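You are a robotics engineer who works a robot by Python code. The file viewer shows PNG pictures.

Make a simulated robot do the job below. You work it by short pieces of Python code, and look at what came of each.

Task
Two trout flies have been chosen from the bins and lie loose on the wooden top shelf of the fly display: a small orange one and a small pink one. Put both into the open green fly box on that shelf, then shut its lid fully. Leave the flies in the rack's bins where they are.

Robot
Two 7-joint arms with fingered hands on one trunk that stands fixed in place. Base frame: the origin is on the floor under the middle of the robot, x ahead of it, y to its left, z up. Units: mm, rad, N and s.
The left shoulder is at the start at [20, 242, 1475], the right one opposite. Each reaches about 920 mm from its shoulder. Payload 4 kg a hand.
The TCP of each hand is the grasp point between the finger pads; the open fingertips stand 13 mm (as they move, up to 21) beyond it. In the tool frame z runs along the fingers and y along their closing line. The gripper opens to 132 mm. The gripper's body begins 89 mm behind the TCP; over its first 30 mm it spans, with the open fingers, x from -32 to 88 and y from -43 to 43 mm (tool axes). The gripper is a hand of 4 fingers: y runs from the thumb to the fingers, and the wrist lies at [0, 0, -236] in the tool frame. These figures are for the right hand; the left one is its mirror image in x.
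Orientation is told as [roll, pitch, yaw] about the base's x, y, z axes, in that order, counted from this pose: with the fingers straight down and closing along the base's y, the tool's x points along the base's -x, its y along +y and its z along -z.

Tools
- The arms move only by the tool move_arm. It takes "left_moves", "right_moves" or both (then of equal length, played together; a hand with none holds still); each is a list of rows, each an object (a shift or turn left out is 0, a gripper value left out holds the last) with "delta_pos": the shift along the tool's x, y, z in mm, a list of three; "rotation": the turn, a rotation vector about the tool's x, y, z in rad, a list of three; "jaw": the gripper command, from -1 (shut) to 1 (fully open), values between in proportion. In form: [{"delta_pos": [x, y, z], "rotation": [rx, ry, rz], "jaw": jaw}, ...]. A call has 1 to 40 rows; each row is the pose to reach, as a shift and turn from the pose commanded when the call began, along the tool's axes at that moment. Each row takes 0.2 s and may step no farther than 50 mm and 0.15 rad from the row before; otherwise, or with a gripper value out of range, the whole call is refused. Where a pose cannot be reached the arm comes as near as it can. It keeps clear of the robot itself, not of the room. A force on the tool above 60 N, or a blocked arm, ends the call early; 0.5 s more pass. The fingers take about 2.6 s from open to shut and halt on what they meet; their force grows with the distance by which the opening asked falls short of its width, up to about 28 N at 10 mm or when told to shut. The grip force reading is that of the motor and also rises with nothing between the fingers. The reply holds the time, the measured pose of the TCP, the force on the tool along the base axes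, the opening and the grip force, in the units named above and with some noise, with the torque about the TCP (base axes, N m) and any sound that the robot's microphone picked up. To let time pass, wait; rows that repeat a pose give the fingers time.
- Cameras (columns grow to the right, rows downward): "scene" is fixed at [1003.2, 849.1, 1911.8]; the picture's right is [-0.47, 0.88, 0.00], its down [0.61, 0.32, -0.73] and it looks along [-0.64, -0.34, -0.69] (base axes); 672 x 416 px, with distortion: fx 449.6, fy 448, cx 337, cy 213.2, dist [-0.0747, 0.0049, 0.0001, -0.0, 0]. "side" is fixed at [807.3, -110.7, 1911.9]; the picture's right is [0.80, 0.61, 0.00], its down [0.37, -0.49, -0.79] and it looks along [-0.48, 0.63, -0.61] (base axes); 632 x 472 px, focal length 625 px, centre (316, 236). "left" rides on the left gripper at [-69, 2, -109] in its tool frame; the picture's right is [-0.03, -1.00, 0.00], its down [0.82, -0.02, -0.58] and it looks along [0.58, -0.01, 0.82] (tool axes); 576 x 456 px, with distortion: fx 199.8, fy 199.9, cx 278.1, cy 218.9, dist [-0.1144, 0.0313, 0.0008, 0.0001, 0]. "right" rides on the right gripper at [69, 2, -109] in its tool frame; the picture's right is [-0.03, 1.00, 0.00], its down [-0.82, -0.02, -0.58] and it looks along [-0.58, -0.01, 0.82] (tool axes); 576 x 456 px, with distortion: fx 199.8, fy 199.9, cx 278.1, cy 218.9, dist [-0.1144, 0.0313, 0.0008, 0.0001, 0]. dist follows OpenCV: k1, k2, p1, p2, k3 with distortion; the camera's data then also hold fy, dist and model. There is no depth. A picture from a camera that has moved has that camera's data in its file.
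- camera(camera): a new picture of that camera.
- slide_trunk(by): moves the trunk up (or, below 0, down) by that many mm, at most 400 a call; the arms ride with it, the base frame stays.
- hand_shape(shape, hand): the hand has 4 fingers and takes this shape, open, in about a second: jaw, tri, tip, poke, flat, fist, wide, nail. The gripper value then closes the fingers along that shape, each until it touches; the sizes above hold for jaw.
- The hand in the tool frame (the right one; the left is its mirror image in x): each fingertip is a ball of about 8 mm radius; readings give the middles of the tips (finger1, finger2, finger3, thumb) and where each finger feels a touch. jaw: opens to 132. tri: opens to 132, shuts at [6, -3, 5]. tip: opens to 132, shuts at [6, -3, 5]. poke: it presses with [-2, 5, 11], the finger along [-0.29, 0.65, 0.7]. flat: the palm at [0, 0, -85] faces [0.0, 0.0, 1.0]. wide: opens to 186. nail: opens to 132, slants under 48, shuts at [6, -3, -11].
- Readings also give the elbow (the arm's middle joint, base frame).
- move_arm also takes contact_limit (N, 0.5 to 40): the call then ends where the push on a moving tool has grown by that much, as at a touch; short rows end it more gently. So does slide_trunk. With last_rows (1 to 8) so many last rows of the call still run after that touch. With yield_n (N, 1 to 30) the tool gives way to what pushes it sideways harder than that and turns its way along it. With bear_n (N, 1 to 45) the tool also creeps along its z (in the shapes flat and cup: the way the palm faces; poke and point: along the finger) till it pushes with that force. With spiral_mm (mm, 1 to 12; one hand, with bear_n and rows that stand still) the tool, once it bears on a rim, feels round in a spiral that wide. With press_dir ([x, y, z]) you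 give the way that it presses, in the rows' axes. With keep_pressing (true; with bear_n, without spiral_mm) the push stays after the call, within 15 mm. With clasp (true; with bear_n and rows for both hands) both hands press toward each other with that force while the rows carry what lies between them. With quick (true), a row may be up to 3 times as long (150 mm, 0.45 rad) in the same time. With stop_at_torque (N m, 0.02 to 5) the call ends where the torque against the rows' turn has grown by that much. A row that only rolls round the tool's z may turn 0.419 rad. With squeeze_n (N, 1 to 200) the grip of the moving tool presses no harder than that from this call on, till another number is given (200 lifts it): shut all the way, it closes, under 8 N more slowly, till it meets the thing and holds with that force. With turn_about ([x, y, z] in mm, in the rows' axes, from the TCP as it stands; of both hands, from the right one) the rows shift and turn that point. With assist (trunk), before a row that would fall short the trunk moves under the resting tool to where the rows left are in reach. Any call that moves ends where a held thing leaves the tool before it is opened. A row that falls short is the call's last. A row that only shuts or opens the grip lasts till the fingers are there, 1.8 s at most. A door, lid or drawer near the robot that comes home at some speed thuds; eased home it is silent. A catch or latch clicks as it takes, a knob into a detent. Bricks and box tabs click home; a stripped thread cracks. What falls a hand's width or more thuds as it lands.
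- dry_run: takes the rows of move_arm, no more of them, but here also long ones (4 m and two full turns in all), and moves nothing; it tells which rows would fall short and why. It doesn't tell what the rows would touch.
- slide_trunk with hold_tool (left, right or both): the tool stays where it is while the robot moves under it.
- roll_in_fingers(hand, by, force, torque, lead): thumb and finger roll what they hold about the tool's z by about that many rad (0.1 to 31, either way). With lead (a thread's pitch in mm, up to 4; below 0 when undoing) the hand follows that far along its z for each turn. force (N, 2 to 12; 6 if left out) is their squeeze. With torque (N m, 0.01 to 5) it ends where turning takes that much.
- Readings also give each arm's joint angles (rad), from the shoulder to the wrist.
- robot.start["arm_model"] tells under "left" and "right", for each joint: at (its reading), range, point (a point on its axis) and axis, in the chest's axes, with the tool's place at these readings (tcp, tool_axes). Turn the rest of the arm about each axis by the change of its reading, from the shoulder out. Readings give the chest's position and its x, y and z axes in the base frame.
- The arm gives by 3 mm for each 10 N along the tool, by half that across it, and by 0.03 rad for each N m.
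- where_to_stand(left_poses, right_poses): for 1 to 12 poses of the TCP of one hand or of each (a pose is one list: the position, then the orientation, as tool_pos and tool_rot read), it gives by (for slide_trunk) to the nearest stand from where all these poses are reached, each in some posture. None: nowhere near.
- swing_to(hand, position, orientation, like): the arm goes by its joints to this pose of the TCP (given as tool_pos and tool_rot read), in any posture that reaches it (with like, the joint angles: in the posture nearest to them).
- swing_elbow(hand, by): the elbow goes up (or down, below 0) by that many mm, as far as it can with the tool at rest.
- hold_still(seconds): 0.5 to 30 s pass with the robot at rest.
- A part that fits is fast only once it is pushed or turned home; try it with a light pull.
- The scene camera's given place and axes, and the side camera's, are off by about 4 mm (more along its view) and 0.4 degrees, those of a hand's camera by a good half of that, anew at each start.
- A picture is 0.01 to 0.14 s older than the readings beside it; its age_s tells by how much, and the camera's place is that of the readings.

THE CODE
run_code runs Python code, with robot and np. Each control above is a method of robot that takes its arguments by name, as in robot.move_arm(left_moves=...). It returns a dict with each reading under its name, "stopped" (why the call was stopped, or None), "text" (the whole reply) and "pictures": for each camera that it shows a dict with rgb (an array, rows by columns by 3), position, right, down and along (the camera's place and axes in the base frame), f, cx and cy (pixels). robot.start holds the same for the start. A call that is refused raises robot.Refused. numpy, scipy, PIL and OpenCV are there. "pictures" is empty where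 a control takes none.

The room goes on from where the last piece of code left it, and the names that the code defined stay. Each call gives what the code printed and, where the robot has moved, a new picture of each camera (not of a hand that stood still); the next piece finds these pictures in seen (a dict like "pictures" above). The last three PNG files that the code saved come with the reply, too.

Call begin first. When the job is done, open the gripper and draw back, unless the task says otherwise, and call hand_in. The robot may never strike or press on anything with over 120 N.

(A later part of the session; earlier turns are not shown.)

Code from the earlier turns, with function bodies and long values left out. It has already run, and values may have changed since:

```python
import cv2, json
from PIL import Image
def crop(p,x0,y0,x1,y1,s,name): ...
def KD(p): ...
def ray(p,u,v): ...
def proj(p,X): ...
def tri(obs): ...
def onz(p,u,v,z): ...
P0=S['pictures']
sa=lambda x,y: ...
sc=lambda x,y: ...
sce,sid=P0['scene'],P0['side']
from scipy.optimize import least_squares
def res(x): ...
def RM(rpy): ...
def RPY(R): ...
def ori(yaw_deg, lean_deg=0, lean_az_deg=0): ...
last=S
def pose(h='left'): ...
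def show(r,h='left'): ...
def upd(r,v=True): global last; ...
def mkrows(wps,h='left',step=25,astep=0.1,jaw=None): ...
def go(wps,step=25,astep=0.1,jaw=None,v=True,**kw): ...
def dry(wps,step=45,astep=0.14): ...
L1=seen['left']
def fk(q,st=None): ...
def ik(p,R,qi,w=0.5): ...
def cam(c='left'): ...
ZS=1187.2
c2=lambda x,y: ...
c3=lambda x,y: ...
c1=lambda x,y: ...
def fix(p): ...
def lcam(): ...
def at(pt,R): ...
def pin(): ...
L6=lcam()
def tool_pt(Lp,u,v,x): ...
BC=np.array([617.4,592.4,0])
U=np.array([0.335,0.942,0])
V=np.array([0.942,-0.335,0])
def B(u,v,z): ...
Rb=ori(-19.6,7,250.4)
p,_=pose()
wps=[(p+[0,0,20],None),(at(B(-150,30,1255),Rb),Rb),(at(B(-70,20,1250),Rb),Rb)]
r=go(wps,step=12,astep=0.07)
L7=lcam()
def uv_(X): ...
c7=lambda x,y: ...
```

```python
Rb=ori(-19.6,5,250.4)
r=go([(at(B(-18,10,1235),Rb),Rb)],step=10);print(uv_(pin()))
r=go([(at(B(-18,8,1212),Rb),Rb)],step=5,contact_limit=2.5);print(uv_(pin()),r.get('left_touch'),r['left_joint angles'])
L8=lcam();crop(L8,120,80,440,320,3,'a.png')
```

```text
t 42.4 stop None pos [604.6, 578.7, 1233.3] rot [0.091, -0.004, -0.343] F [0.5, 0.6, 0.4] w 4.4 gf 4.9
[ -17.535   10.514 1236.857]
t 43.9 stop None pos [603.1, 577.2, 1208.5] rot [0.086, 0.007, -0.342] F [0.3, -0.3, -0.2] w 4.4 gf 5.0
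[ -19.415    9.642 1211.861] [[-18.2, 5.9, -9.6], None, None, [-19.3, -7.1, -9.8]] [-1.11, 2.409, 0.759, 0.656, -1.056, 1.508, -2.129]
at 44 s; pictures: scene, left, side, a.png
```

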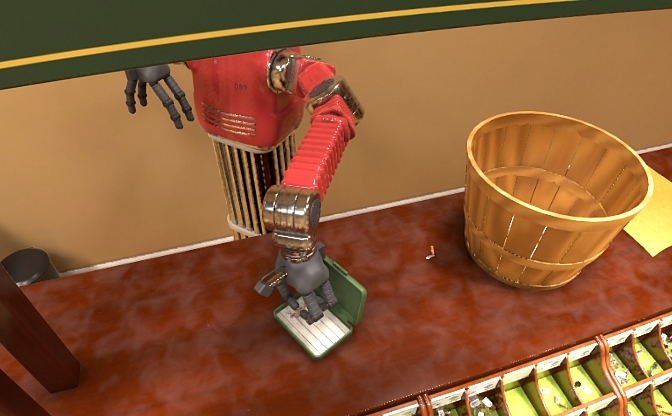

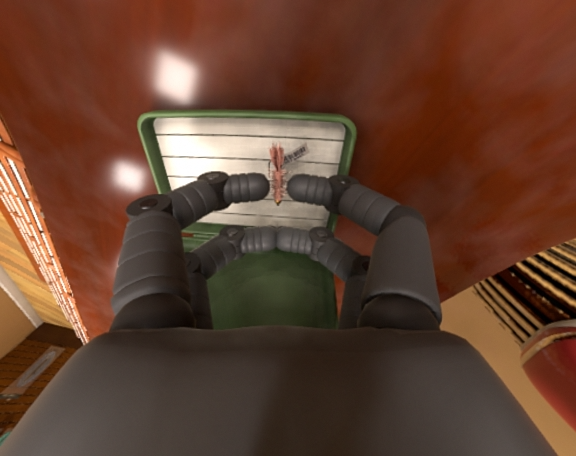

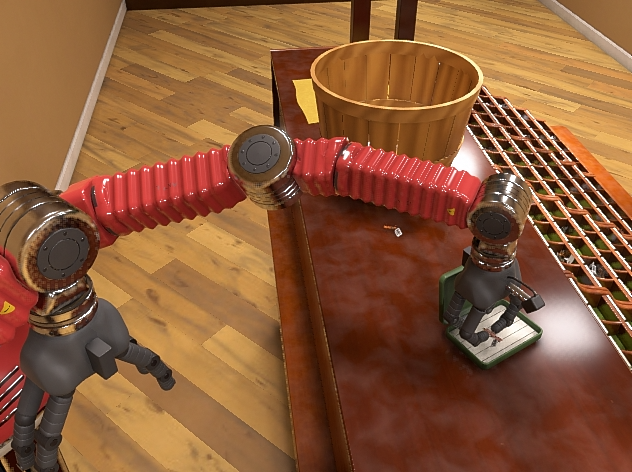

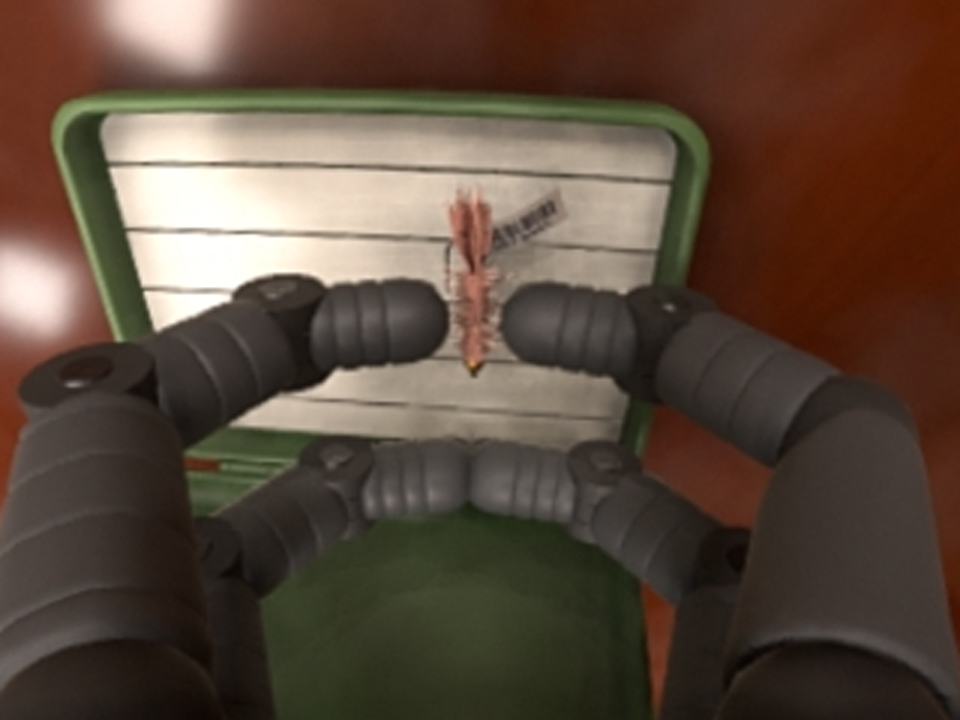

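```python
r=go([(at(B(-17,8.5,1190),Rb),Rb)],step=1.5,contact_limit=1.5);print(uv_(pin()),r.get('left_touch'),r['left_joint angles'])
L8=lcam();crop(L8,120,80,440,320,3,'a.png')
```

```text
t 47.2 stop stopped in row 14 (left hand): the force on the tool changed by as much as was asked; the commanded pose now lies on the row's line, as far along as the tool got pos [602.8, 581.7, 1190.3] rot [0.091, -0.002, -0.345] F [0.8, -0.1, 0.8] w 4.3 gf 5.2
[ -15.348    7.819 1193.822] [[-18.3, 6.5, -10.8], None, None, [-19.4, -6.8, -9.5]] [-1.119, 2.386, 0.749, 0.702, -1.058, 1.457, -2.112]
at 47 s; pictures: scene, left, side, a.png
```

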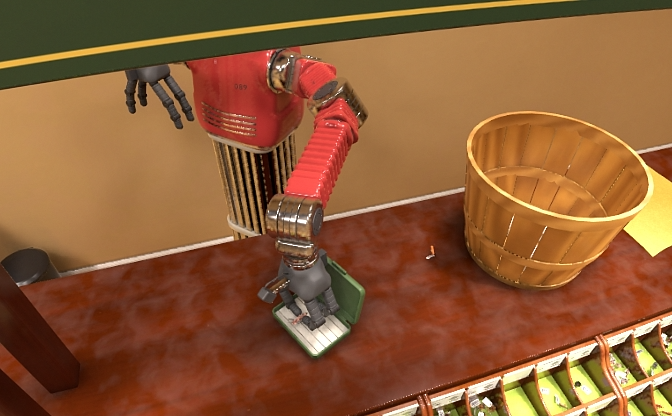

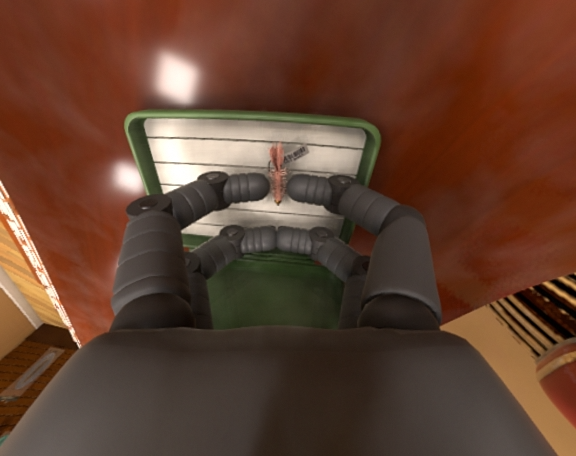

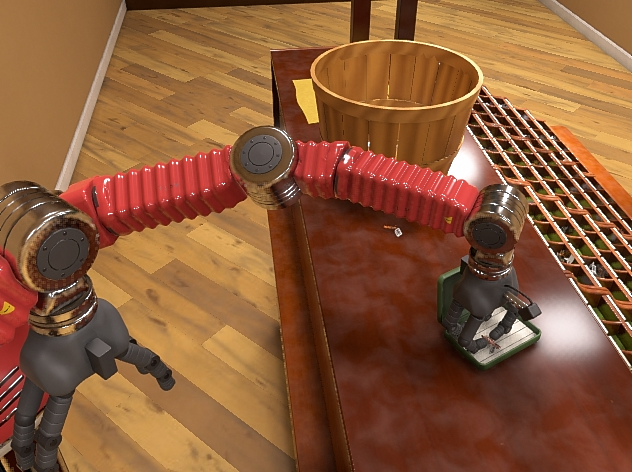

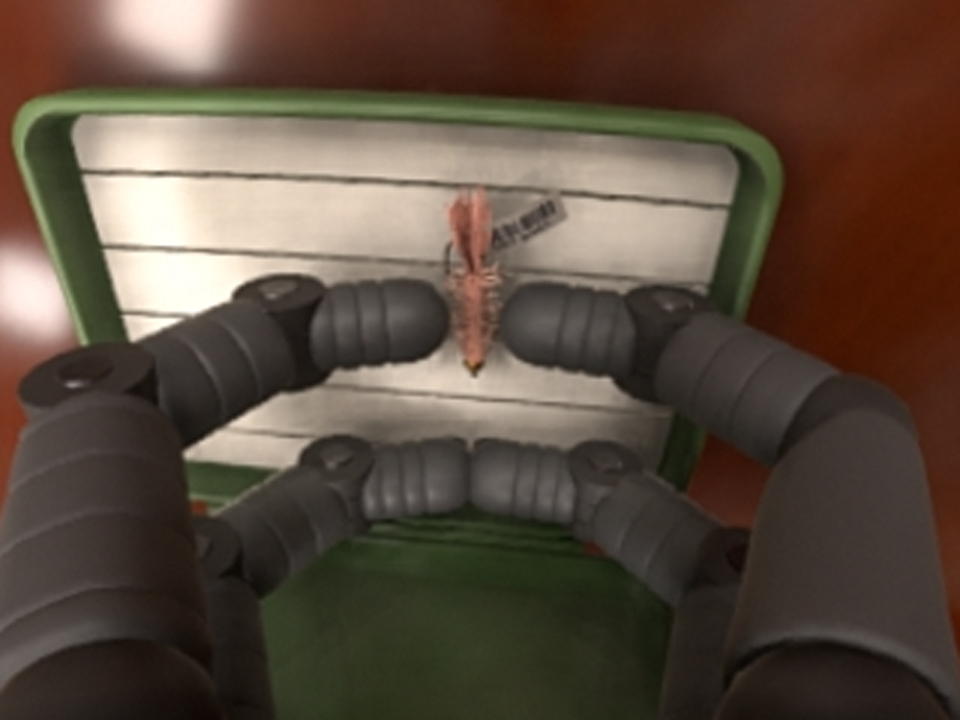

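```python
side_touch=seen['side'];scene_touch=seen['scene']
p,R=pose()
r=go([(p+[0,0,1.5]+1.0*V,None)])
r=upd(robot.move_arm(left_moves=[{'jaw':-0.8},{'jaw':-0.68},{'jaw':-0.68}]));print(r.get('left_touch'),r['left_fingertips'])
p,R=pose()
r=go([(p+[0,0,20]+4*V,None),(p+[0,0,50]+15*V,None)],step=6)
L9=lcam();crop(L9,120,80,440,320,3,'a.png')
def pair(a,b,box,s,name):
    x0,y0,x1,y1=box
    im=np.hstack([a['rgb'][y0:y1,x0:x1],b['rgb'][y0:y1,x0:x1]])
    Image.fromarray(cv2.resize(im,None,fx=s,fy=s,interpolation=cv2.INTER_CUBIC)).save(name)
pair(P0['side'],side_touch,(425,235,555,375),5,'b.png')
pair(P0['scene'],scene_touch,(255,235,380,370),5,'c.png')
```

```text
t 47.8 stop None pos [603.4, 581.3, 1191.3] rot [0.091, 0.0, -0.345] F [-0.3, 0.3, -0.1] w 4.3 gf 4.7
t 50.0 stop None pos [603.3, 581.4, 1191.3] rot [0.091, 0.0, -0.345] F [0.2, -0.3, -0.5] w 21.3 gf 0.0
None [[-18.0, 18.2, -10.2], [18.0, 18.0, -10.7], [18.4, -17.4, -10.7], [-17.8, -19.0, -10.6]]
t 52.5 stop None pos [617.6, 575.7, 1240.9] rot [0.091, 0.0, -0.343] F [-0.5, 0.1, -0.1] w 21.2 gf 0.1
at 53 s; pictures: scene, left, side, a.png, b.png, c.png
```

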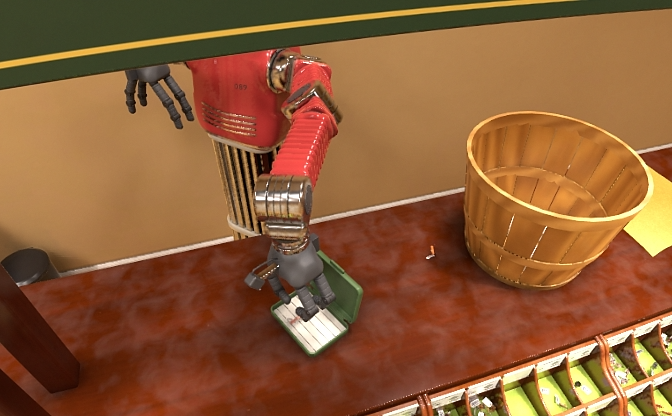

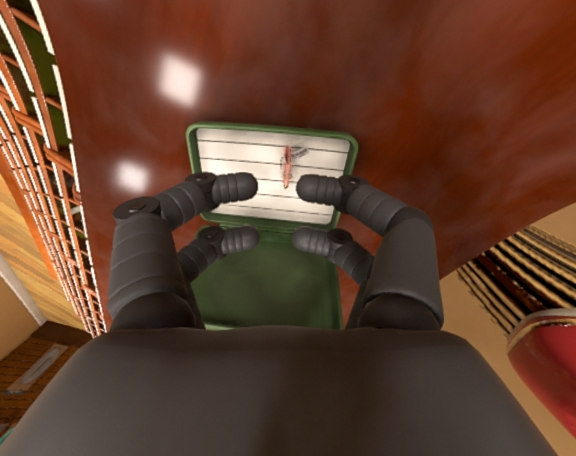

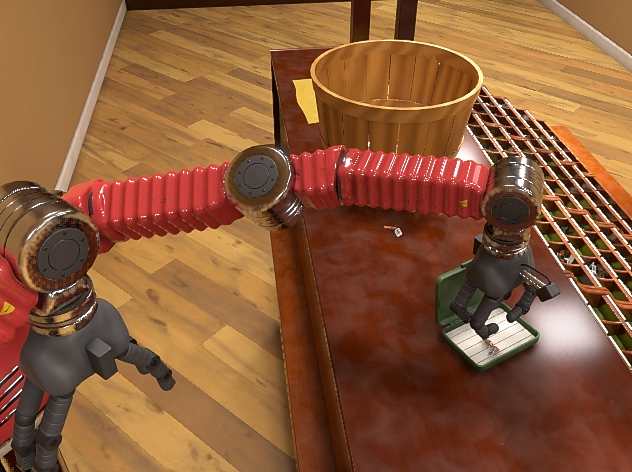

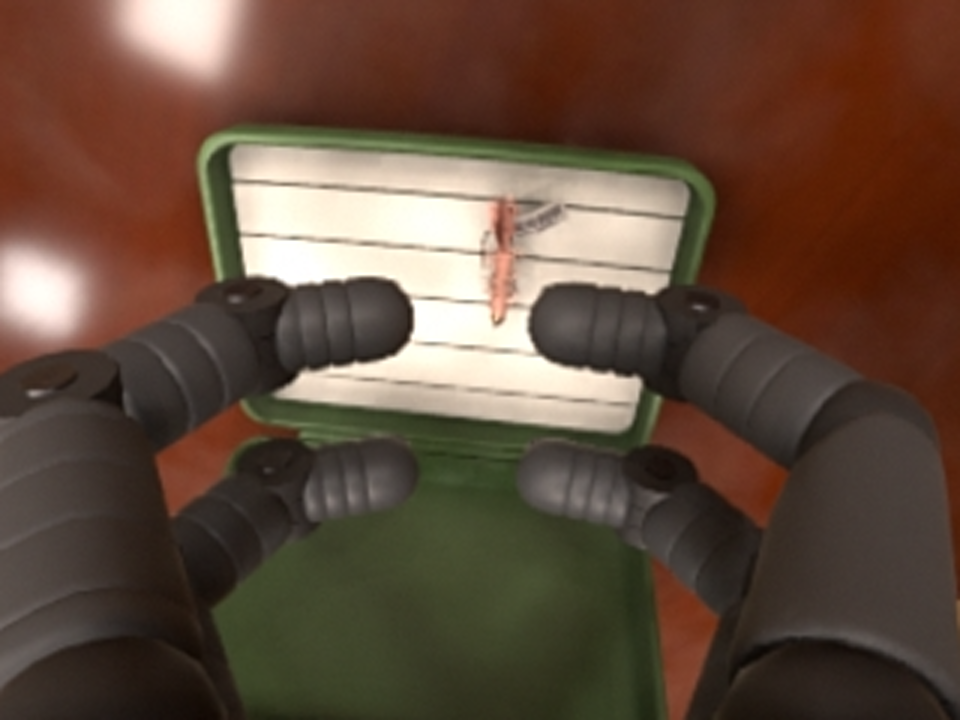

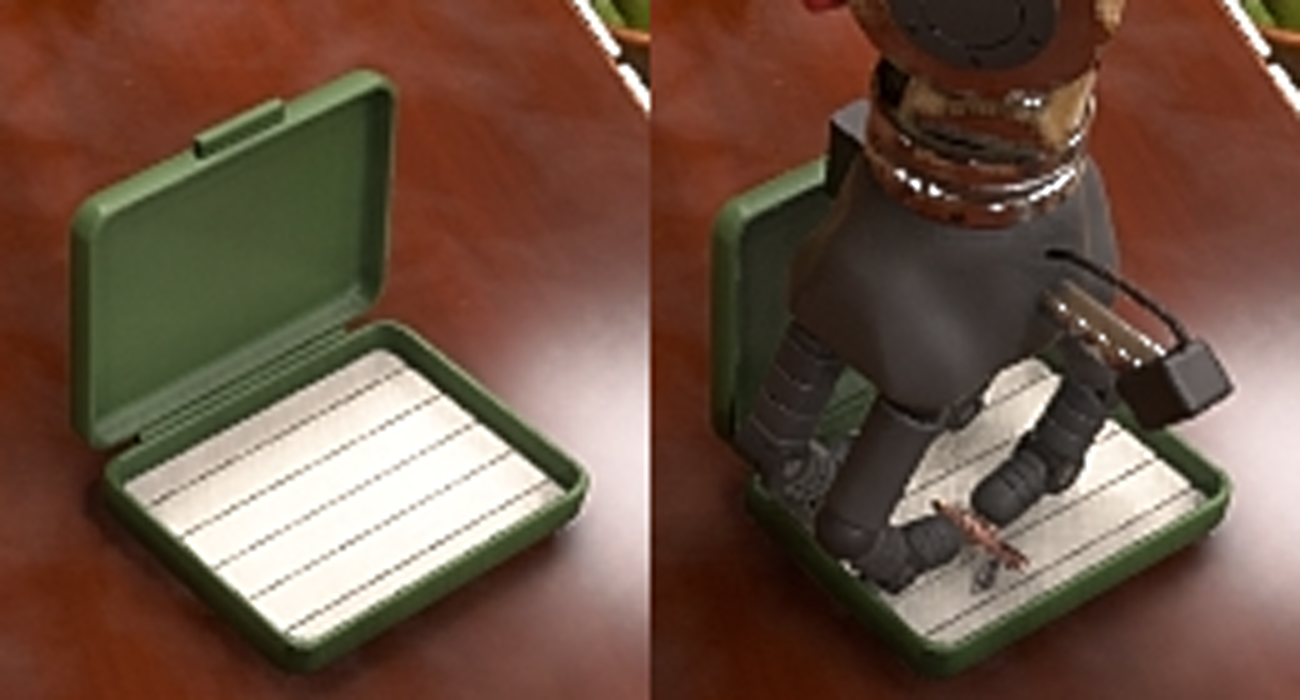

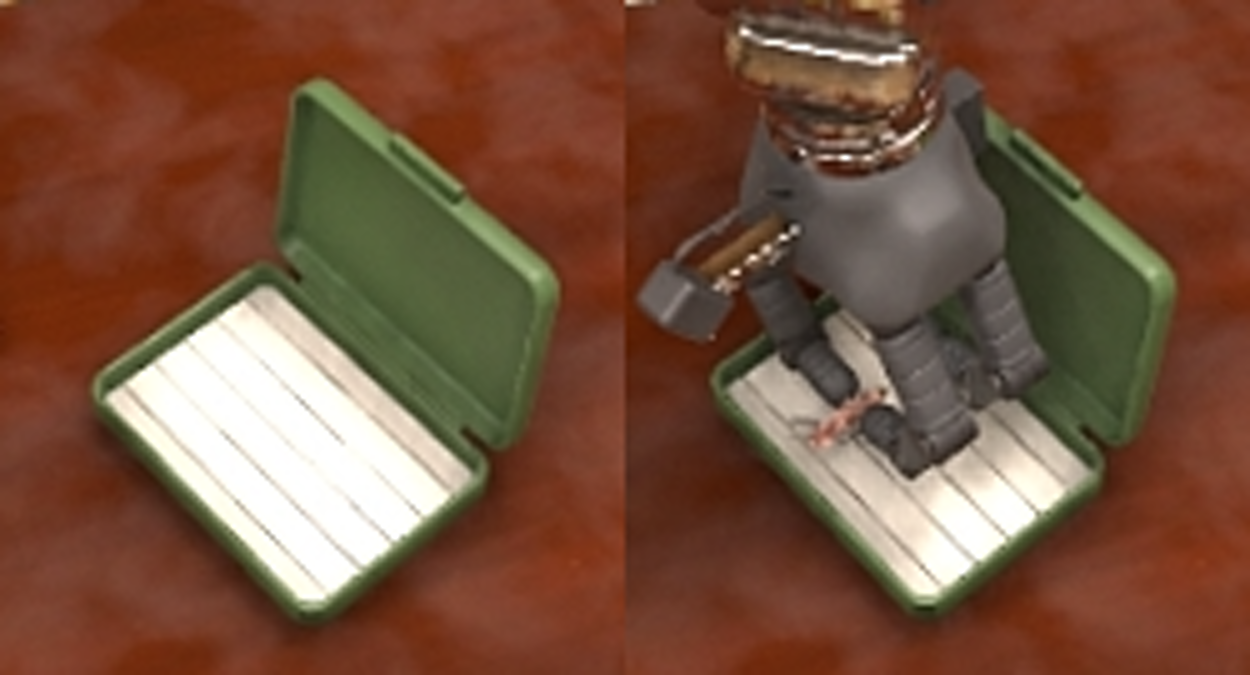

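```python
p,R=pose()
r=go([(p-130*U+[0,0,15],None),([480,450,1335],ori(0,5,250))],step=18)
Rv=ori(27,12,-56)
wps=[([410,560,1335],ori(20,8,-70)),([375,660,1280],Rv)]
dry(wps)
r=go(wps,step=15);print(r['left_joint angles'],r['left_elbow'])
L10=lcam();crop(L10,0,0,320,300,3,'a.png')
```

```text
t 56.0 stop None pos [479.3, 449.5, 1338.0] rot [0.081, -0.033, 0.004] F [0.8, -0.1, 1.1] w 21.2 gf 0.1
every row is in reach
left fingertips at the last pose, as now bent (base frame): [[385.0, 683.0, 1291.0], [353.0, 667.0, 1293.0], [370.0, 634.0, 1285.0], [401.0, 651.0, 1284.0]]
t 59.9 stop None pos [377.4, 660.9, 1276.5] rot [0.201, 0.022, 0.472] F [-0.7, -0.3, 0.0] w 21.2 gf 0.1
[-0.157, 2.051, 0.098, 1.382, -1.272, 1.663, -1.23] [79.3, 554.4, 1492.7]
at 60 s; pictures: scene, left, side, a.png
```

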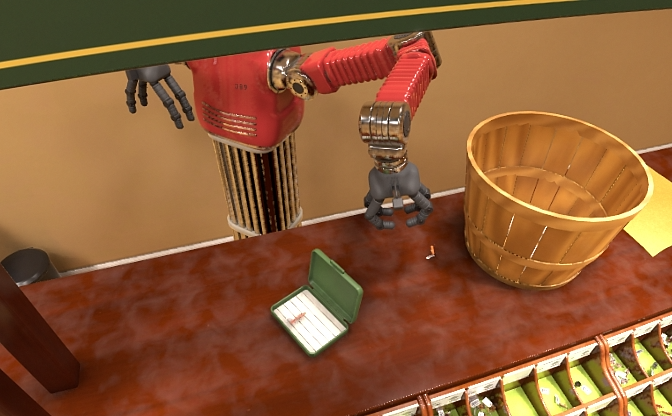

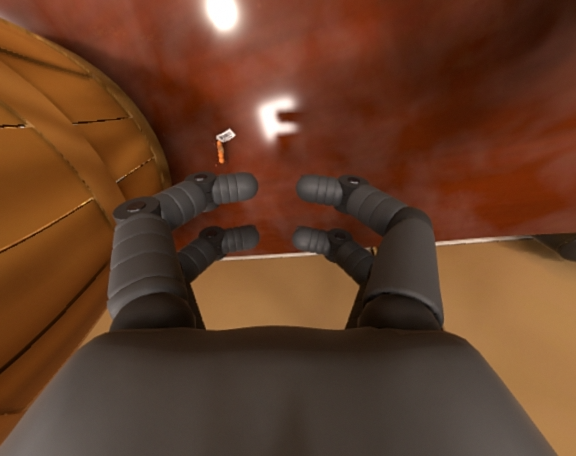

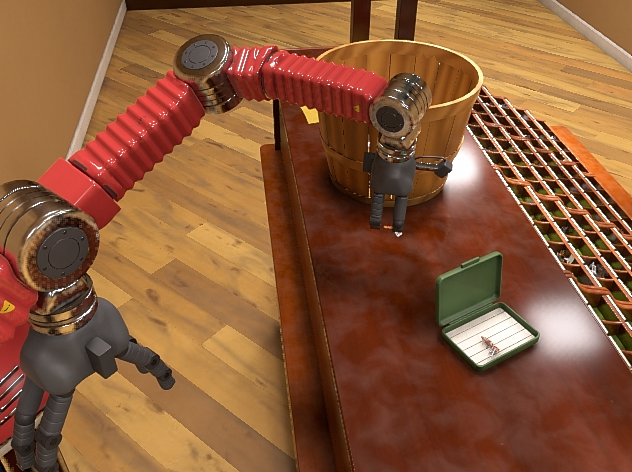

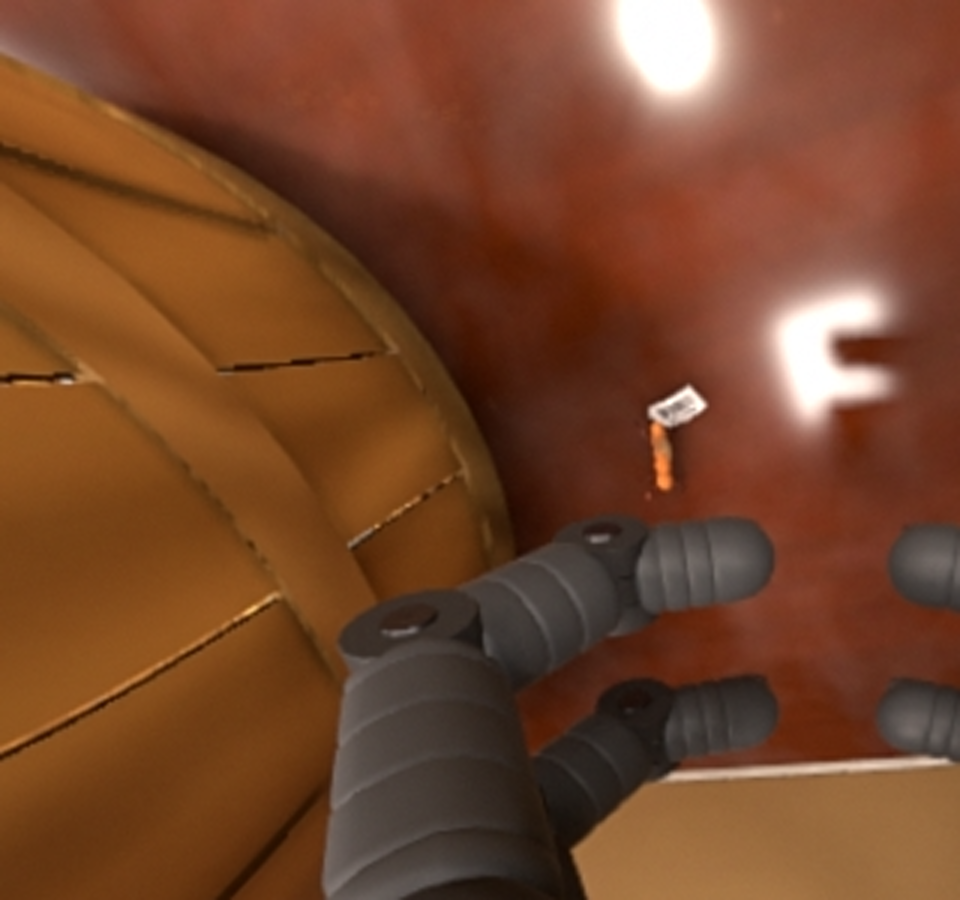

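```python
c10=lambda x,y:(L10,(x+.5)/3-.5,(y+.5)/3-.5)
h=onz(*c10(666,490),1190);t=onz(*c10(656,422),1190);print(h,t,np.degrees(np.arctan2(*(t-h)[1::-1])))
E=np.array([onz(*c10(*xy),ZS+3) for xy in [(0,55),(100,95),(200,150),(300,222),(400,322),(460,410),(500,490),(514,550)]]);print(E)
s=least_squares(lambda x:np.linalg.norm(E[:,:2]-x[:2],axis=1)-x[2],[227,898,130]);print(s.x,s.fun)
crop(P0['side'],300,30,495,220,5,'a.png');crop(P0['scene'],455,100,665,300,5,'b.png')
```

```text
[ 330.892  727.288 1190.   ] [ 352.642  738.815 1190.   ] 27.923639168734084
[[ 345.972  958.27  1190.2  ]
 [ 352.877  934.493 1190.2  ]
 [ 355.304  908.373 1190.2  ]
 [ 351.745  877.278 1190.2  ]
 [ 337.304  839.047 1190.2  ]
 [ 316.963  811.695 1190.2  ]
 [ 292.83   790.347 1190.2  ]
 [ 268.111  779.792 1190.2  ]]
[217.236 907.427 138.228] [ 0.184  0.087 -0.156 -0.381 -0.053  0.012  1.135 -0.827]
at 60 s; pictures: a.png, b.png
```

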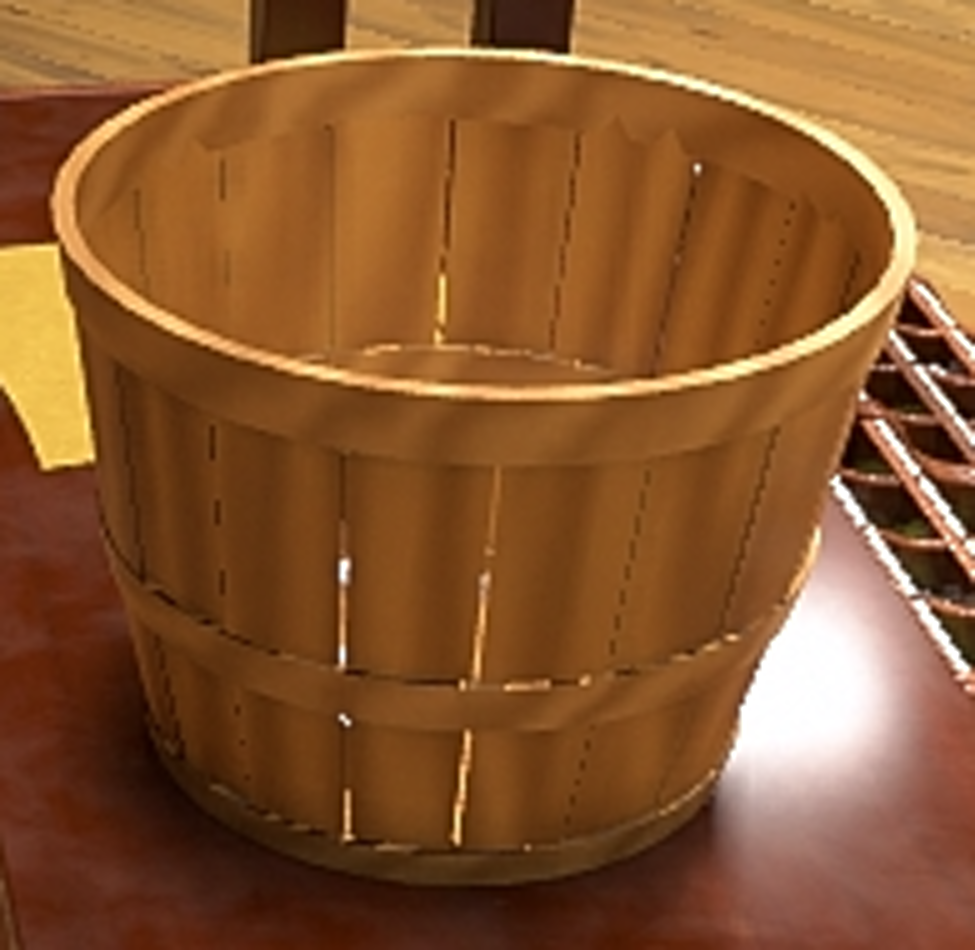

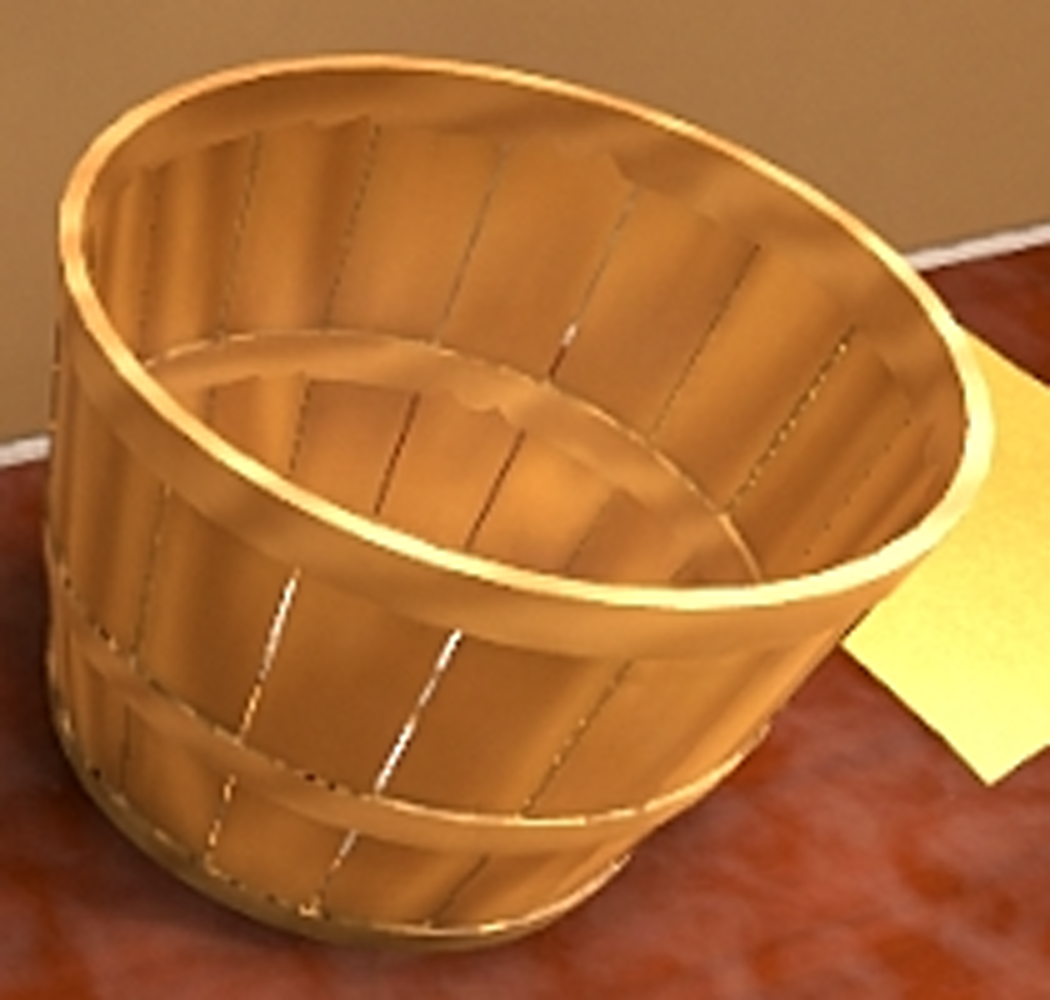

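```python
rd=[(52,210),(100,135),(200,80),(320,52),(450,46),(600,60),(750,100),(870,170),(917,245),(880,315),(780,368),(650,397),(520,402),(380,390),(250,360),(130,303)]
rs=[(59,215),(110,125),(220,72),(380,54),(560,80),(720,138),(870,228),(960,325),(993,430),(960,515),(870,580),(720,607),(550,592),(400,556),(250,485),(130,395),(72,300)]
rd=[(300+(x+.5)/5-.5,30+(y+.5)/5-.5) for x,y in rd];rs=[(455+(x+.5)/5-.5,100+(y+.5)/5-.5) for x,y in rs]
r=least_squares(res,[300,900,1400,150]);print(r.x,r.fun)
pts2=[onz(sid,300+x/5,30+y/5,ZS+3) for x,y in [(160,770),(250,840),(380,877),(470,885),(600,867),(700,810)]]
print([np.linalg.norm(q[:2]-s.x[:2]) for q in pts2])
G2=(h+t)/2;print(G2,np.linalg.norm(G2[:2]-r.x[:2]),np.linalg.norm(G2[:2]-s.x[:2]))
BK=r.x
# overlay wrist dims
p,R,pts_,axs=fk(last['left_joint angles'])
im=seen['scene']['rgb'];crop(seen['scene'],345,40,475,240,5,'a.png');crop(seen['side'],340,50,470,250,5,'b.png')
print(pts_[5],axs[5],(pts_[5]-sce['position'])@sce['along']/449,(pts_[5]-sid['position'])@sid['along']/625)
```

```text
[ 225.585  898.008 1421.469  167.933] [ -2.022   1.662   4.892   9.12   10.016   8.388   8.204   6.347   3.141  -0.059  -1.153  -3.325  -5.262  -3.354  -3.417  -1.724  -3.612  -7.143 -12.132
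  -8.725  -4.625  -4.301  -4.425  -4.4    -2.543   3.647   5.975   6.969   7.048   4.313   1.395  -1.948  -6.946]
[np.float64(130.6615329503887), np.float64(139.55807592746126), np.float64(144.13972975896613), np.float64(147.22802632189823), np.float64(147.87562645393328), np.float64(142.96945859895635)]
[ 341.767  733.052 1190.   ] 201.76409103436808 214.2775963473805
[ 402.629  620.568 1510.925] [-0.121  0.976  0.181] 1.6456824959108665 1.4379477430112615
at 60 s; pictures: a.png, b.png
```

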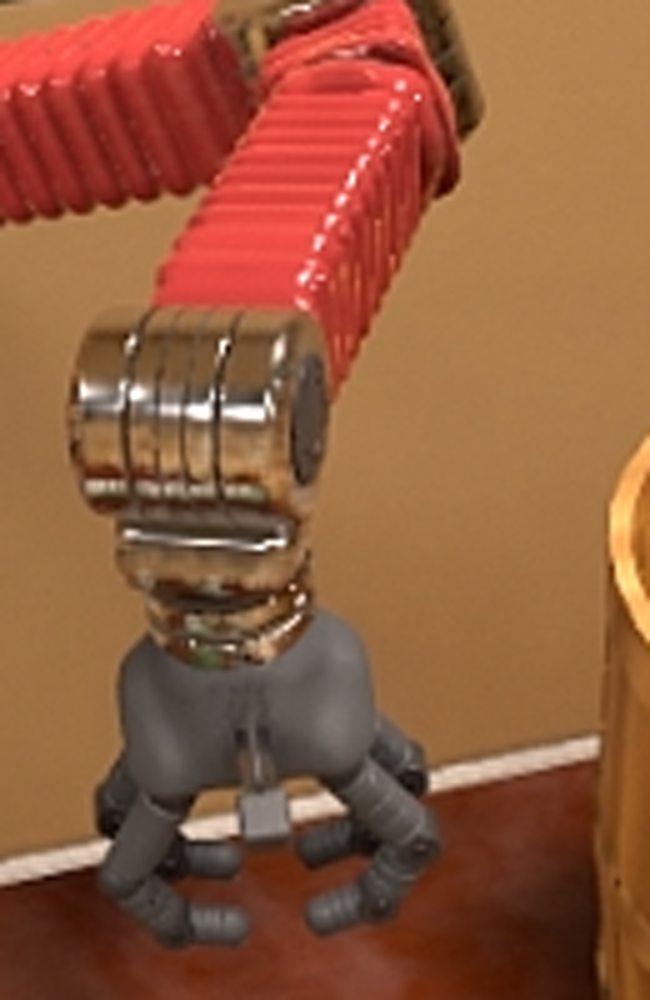

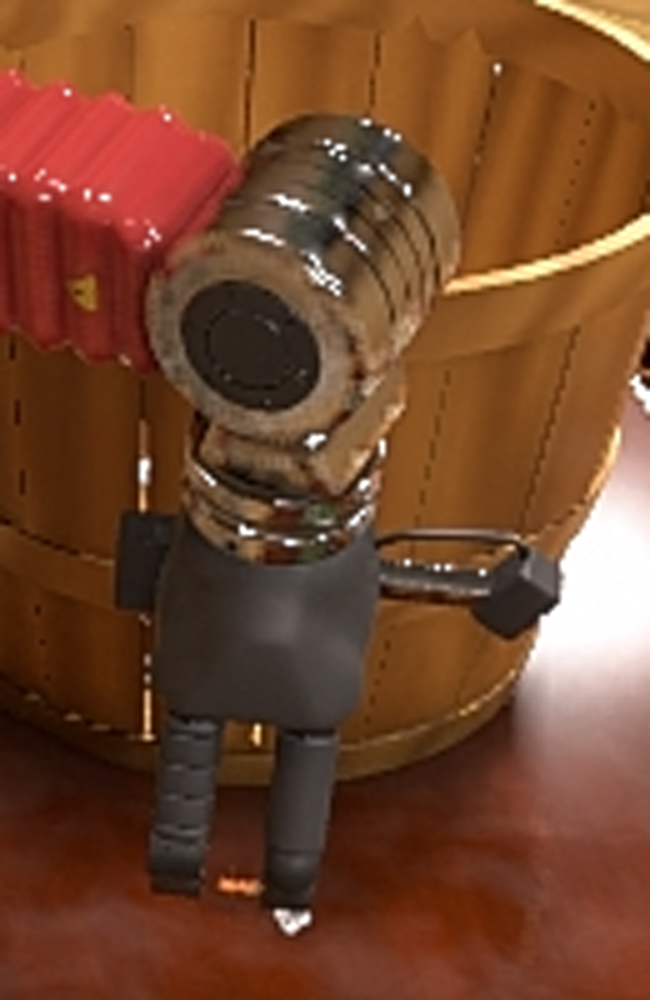

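```python
def clear(q=None):
    q=np.array(last['left_joint angles']) if q is None else q
    _,_,P_,A_=fk(q);e,w=P_[3],P_[5]
    o=[]
    for c in ([217,907],[225.6,898]):
        ln=np.array([w+(e-w)*k for k in np.linspace(0,1,30)]);d=np.linalg.norm(ln[:,:2]-c,axis=1);o.append((round(d[0]),round(d.min()),round(ln[d.argmin(),2])))
    return o,w,e
Ro=ori(28,11,-55)
wps=[(at([G2[0]+22,G2[1]-32,1235],Ro),Ro)]
r=go(wps,step=10);print(clear())
r=go([(at([G2[0]+2,G2[1]-3,ZS+22],Ro),Ro)],step=5,contact_limit=2.5);print(clear(),pin())
L11=lcam();crop(L11,200,90,360,250,6,'a.png');crop(cam('scene'),380,60,520,290,4,'b.png')
```

```text
t 61.8 stop None pos [344.9, 692.8, 1232.3] rot [0.193, 0.024, 0.49] F [-0.6, 0.2, -0.5] w 21.2 gf 0.0
([(296, 283, 1465), (284, 272, 1465)], array([ 371.32 ,  654.243, 1467.977]), array([  53.655,  574.355, 1455.679]))
t 64.0 stop None pos [327.1, 722.7, 1209.2] rot [0.193, 0.024, 0.49] F [0.9, 0.1, -0.8] w 21.2 gf 0.0
([(262, 255, 1441), (250, 244, 1441)], array([ 354.524,  683.753, 1442.231]), array([  43.217,  581.237, 1437.467])) [ 343.366  730.615 1212.202]
at 64 s; pictures: scene, left, side, a.png, b.png
```

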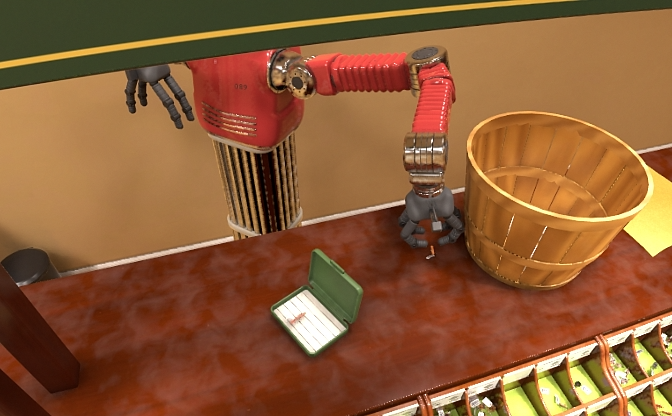

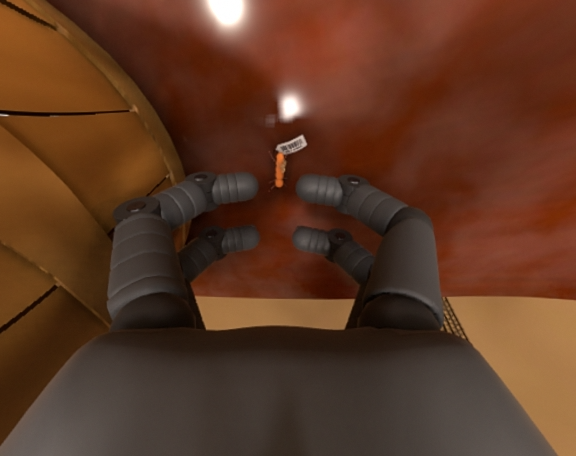

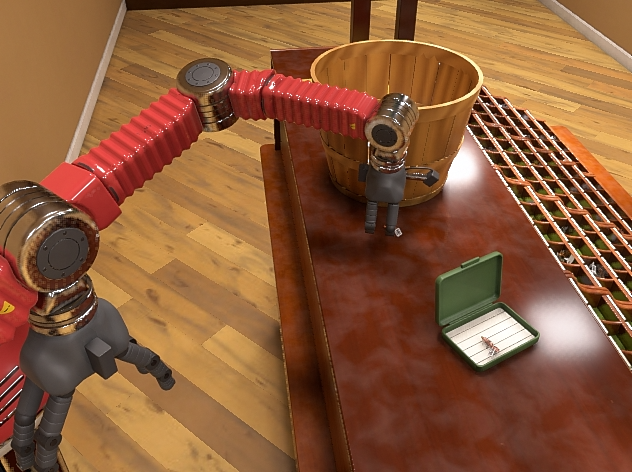

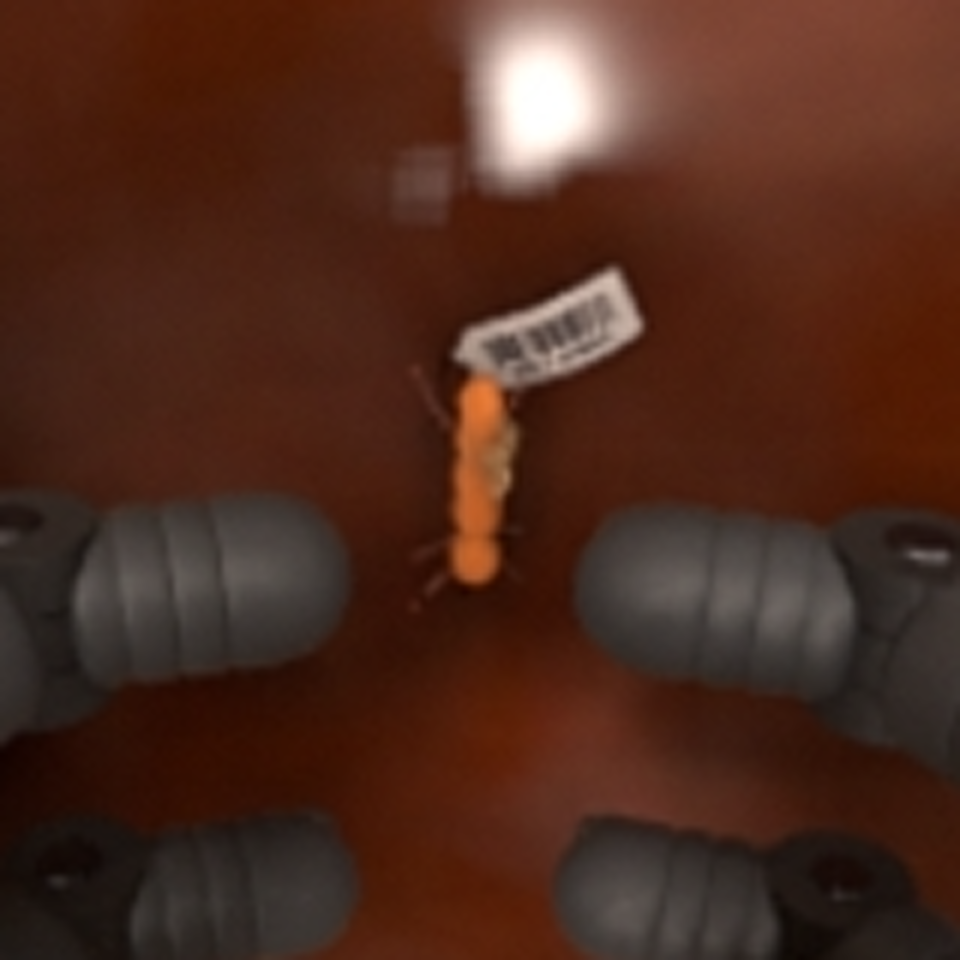

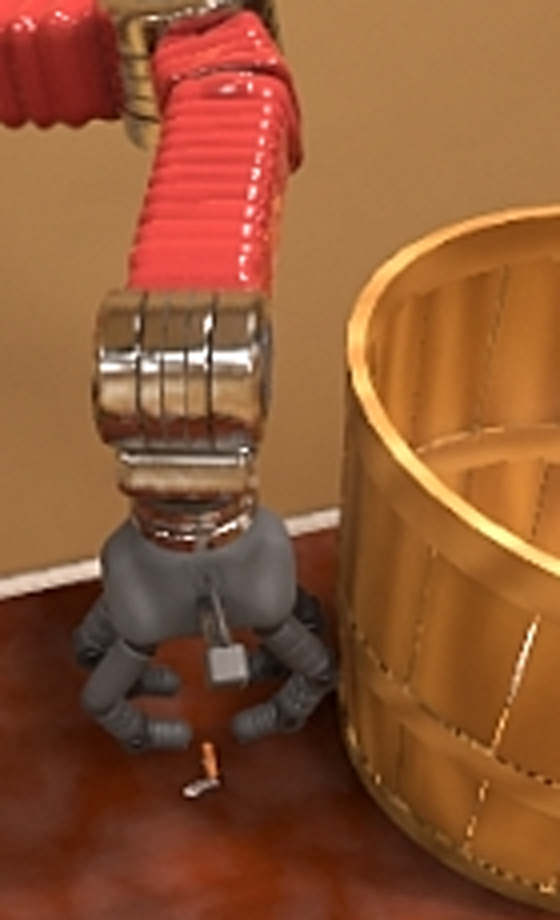

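```python
c11=lambda x,y:(L11,200+(x+.5)/6-.5,90+(y+.5)/6-.5)
h=onz(*c11(475,585),1190);t=onz(*c11(482,375),1190);print(h,t,np.degrees(np.arctan2(*(t-h)[1::-1])))
G2=(h+t)/2;print(G2)
Ro=ori(28,7.3,-46)
print(Ro[2])
r=go([(at([G2[0]+1,G2[1]-1.5,ZS+14],Ro),Ro)],step=4,astep=0.02,jaw=-0.72,contact_limit=2.5);print(clear(),pin())
r=go([(at([G2[0],G2[1],ZS+7],Ro),Ro)],step=3,contact_limit=2.5);print(clear(),pin(),r.get('left_touch'))
L12=lcam();crop(L12,200,110,360,270,6,'a.png');crop(cam('scene'),380,60,520,290,4,'b.png')
print(proj(L12,[h,t,G2,pin()]))
```

```text
[ 330.415  725.243 1190.   ] [ 352.762  736.947 1190.   ] 27.64427422037005
[ 341.589  731.095 1190.   ]
[ 0.035  0.122 -0.992]
t 65.3 stop None pos [327.2, 720.0, 1195.5] rot [0.122, 0.039, 0.496] F [0.5, -0.9, 0.0] w 18.1 gf 0.0
([(247, 242, 1431), (235, 230, 1431)], array([ 349.224,  698.129, 1432.216]), array([  41.793,  584.614, 1425.571])) [ 343.341  728.25  1198.27 ]
t 66.1 stop None pos [325.2, 724.3, 1191.7] rot [0.125, 0.037, 0.486] F [0.7, -0.3, -0.2] w 18.1 gf 0.1
([(244, 239, 1428), (232, 228, 1428)], array([ 347.179,  700.553, 1428.47 ]), array([  40.41 ,  585.162, 1423.732])) [ 341.422  732.376 1194.504] None
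[[277.332 195.878]
 [278.3   157.467]
 [277.786 177.775]
 [274.742 180.289]]
at 66 s; pictures: scene, left, side, a.png, b.png
```

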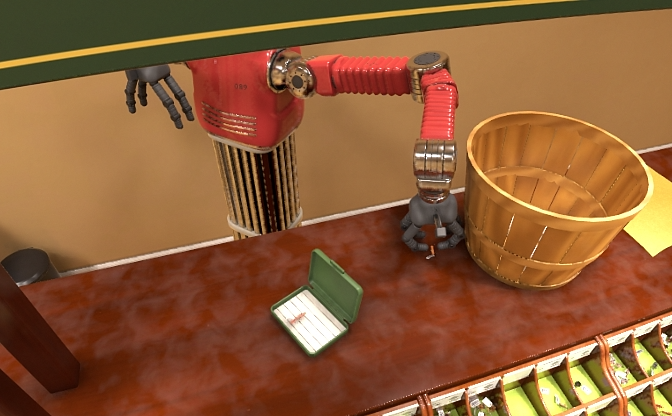

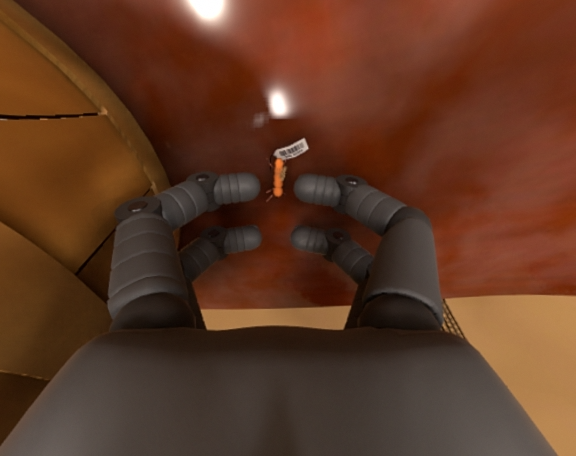

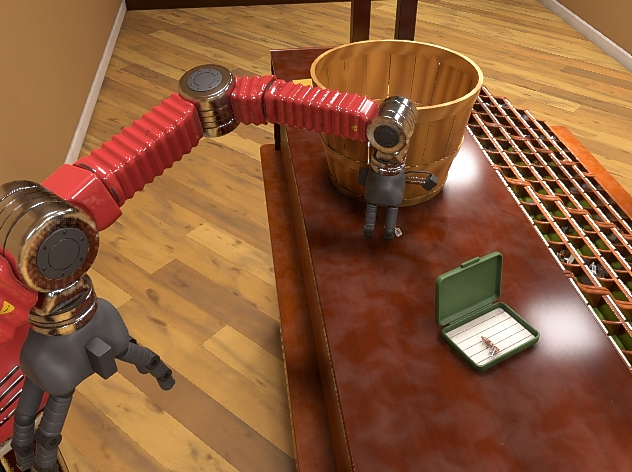

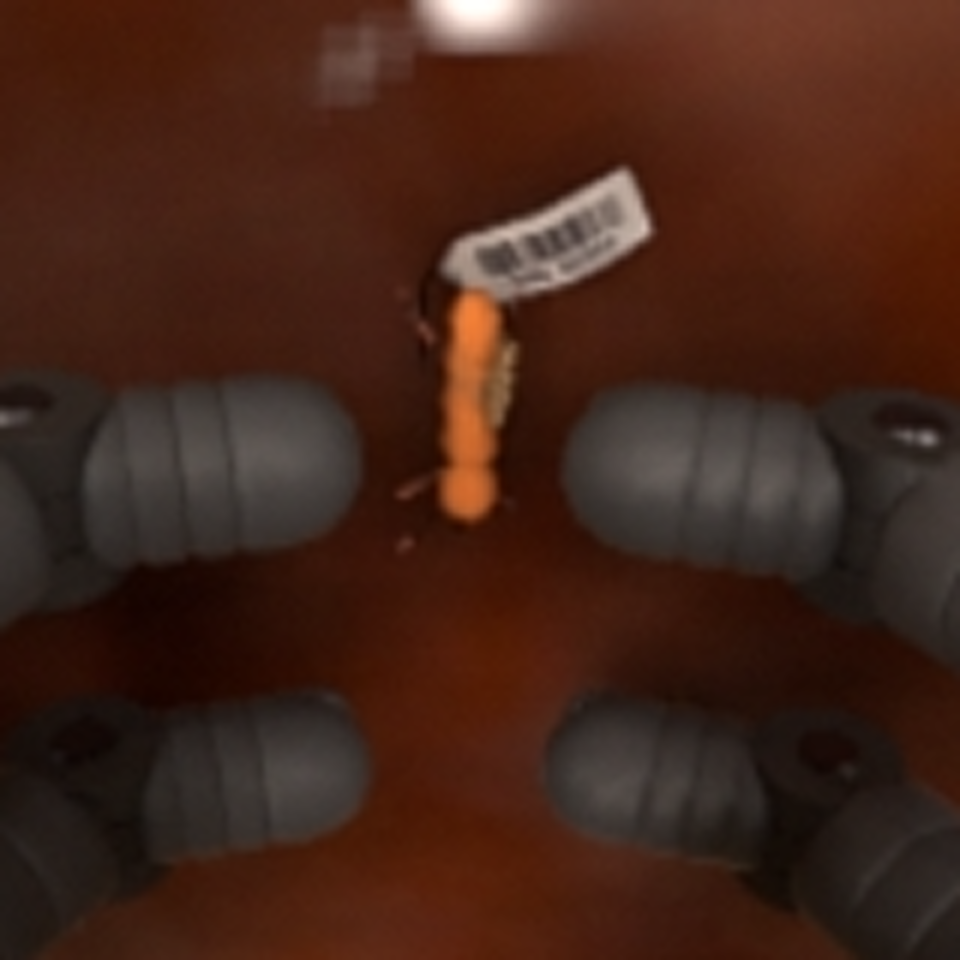

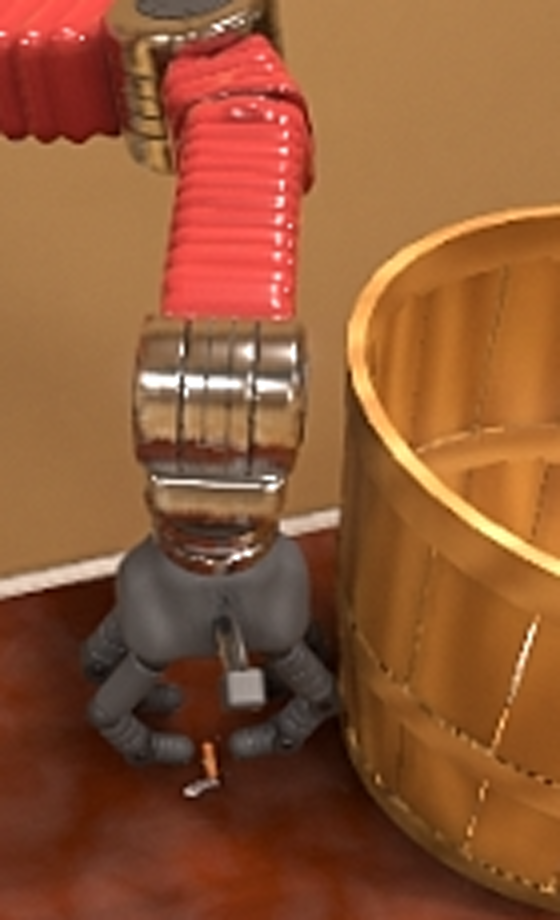

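```python
Ro=ori(28,5.8,-44)
r=go([(at([G2[0]+0.8,G2[1]+0.2,ZS+3.5],Ro),Ro)],step=2,contact_limit=2.5);print(clear(),pin(),r.get('left_touch'))
r=upd(robot.move_arm(left_moves=[{}]*4,bear_n=3));print(r.get('left_touch'),pin())
La=lcam()
r=upd(robot.move_arm(left_moves=[{'jaw':-1}]*6,bear_n=3,squeeze_n=5));print(r.get('left_touch'),r['left_fingertips'],pin())
L13=lcam();pair(La,L13,(220,120,340,260),5,'a.png');crop(cam('scene'),380,60,520,290,4,'b.png')
```

```text
t 67.1 stop None pos [326.0, 723.2, 1188.0] rot [0.095, 0.032, 0.494] F [0.5, 0.4, -0.2] w 18.1 gf 0.0
([(239, 234, 1425), (226, 223, 1425)], array([ 343.948,  705.001, 1426.03 ]), array([  38.531,  586.133, 1420.12 ])) [ 342.095  731.491 1190.907] None
t 68.4 stop None pos [327.7, 722.4, 1184.2] rot [0.095, 0.031, 0.494] F [0.5, 0.4, 1.8] w 18.3 gf 0.1
[None, None, [18.6, -17.8, -2.9], [-18.7, -16.7, -4.2]] [ 343.793  730.69  1187.125]
t 69.8 stop None pos [327.7, 722.2, 1183.7] rot [0.095, 0.031, 0.494] F [0.6, -0.9, 2.1] w 3.8 gf 4.8
[[-18.7, 3.8, -10.6], None, None, [-19.5, -6.9, -8.3]] [[-17.5, 10.1, -10.6], [18.7, 7.2, -12.4], [17.7, -6.0, -12.7], [-17.4, -11.3, -11.9]] [ 343.793  730.49  1186.625]
at 70 s; pictures: scene, left, side, a.png, b.png
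```

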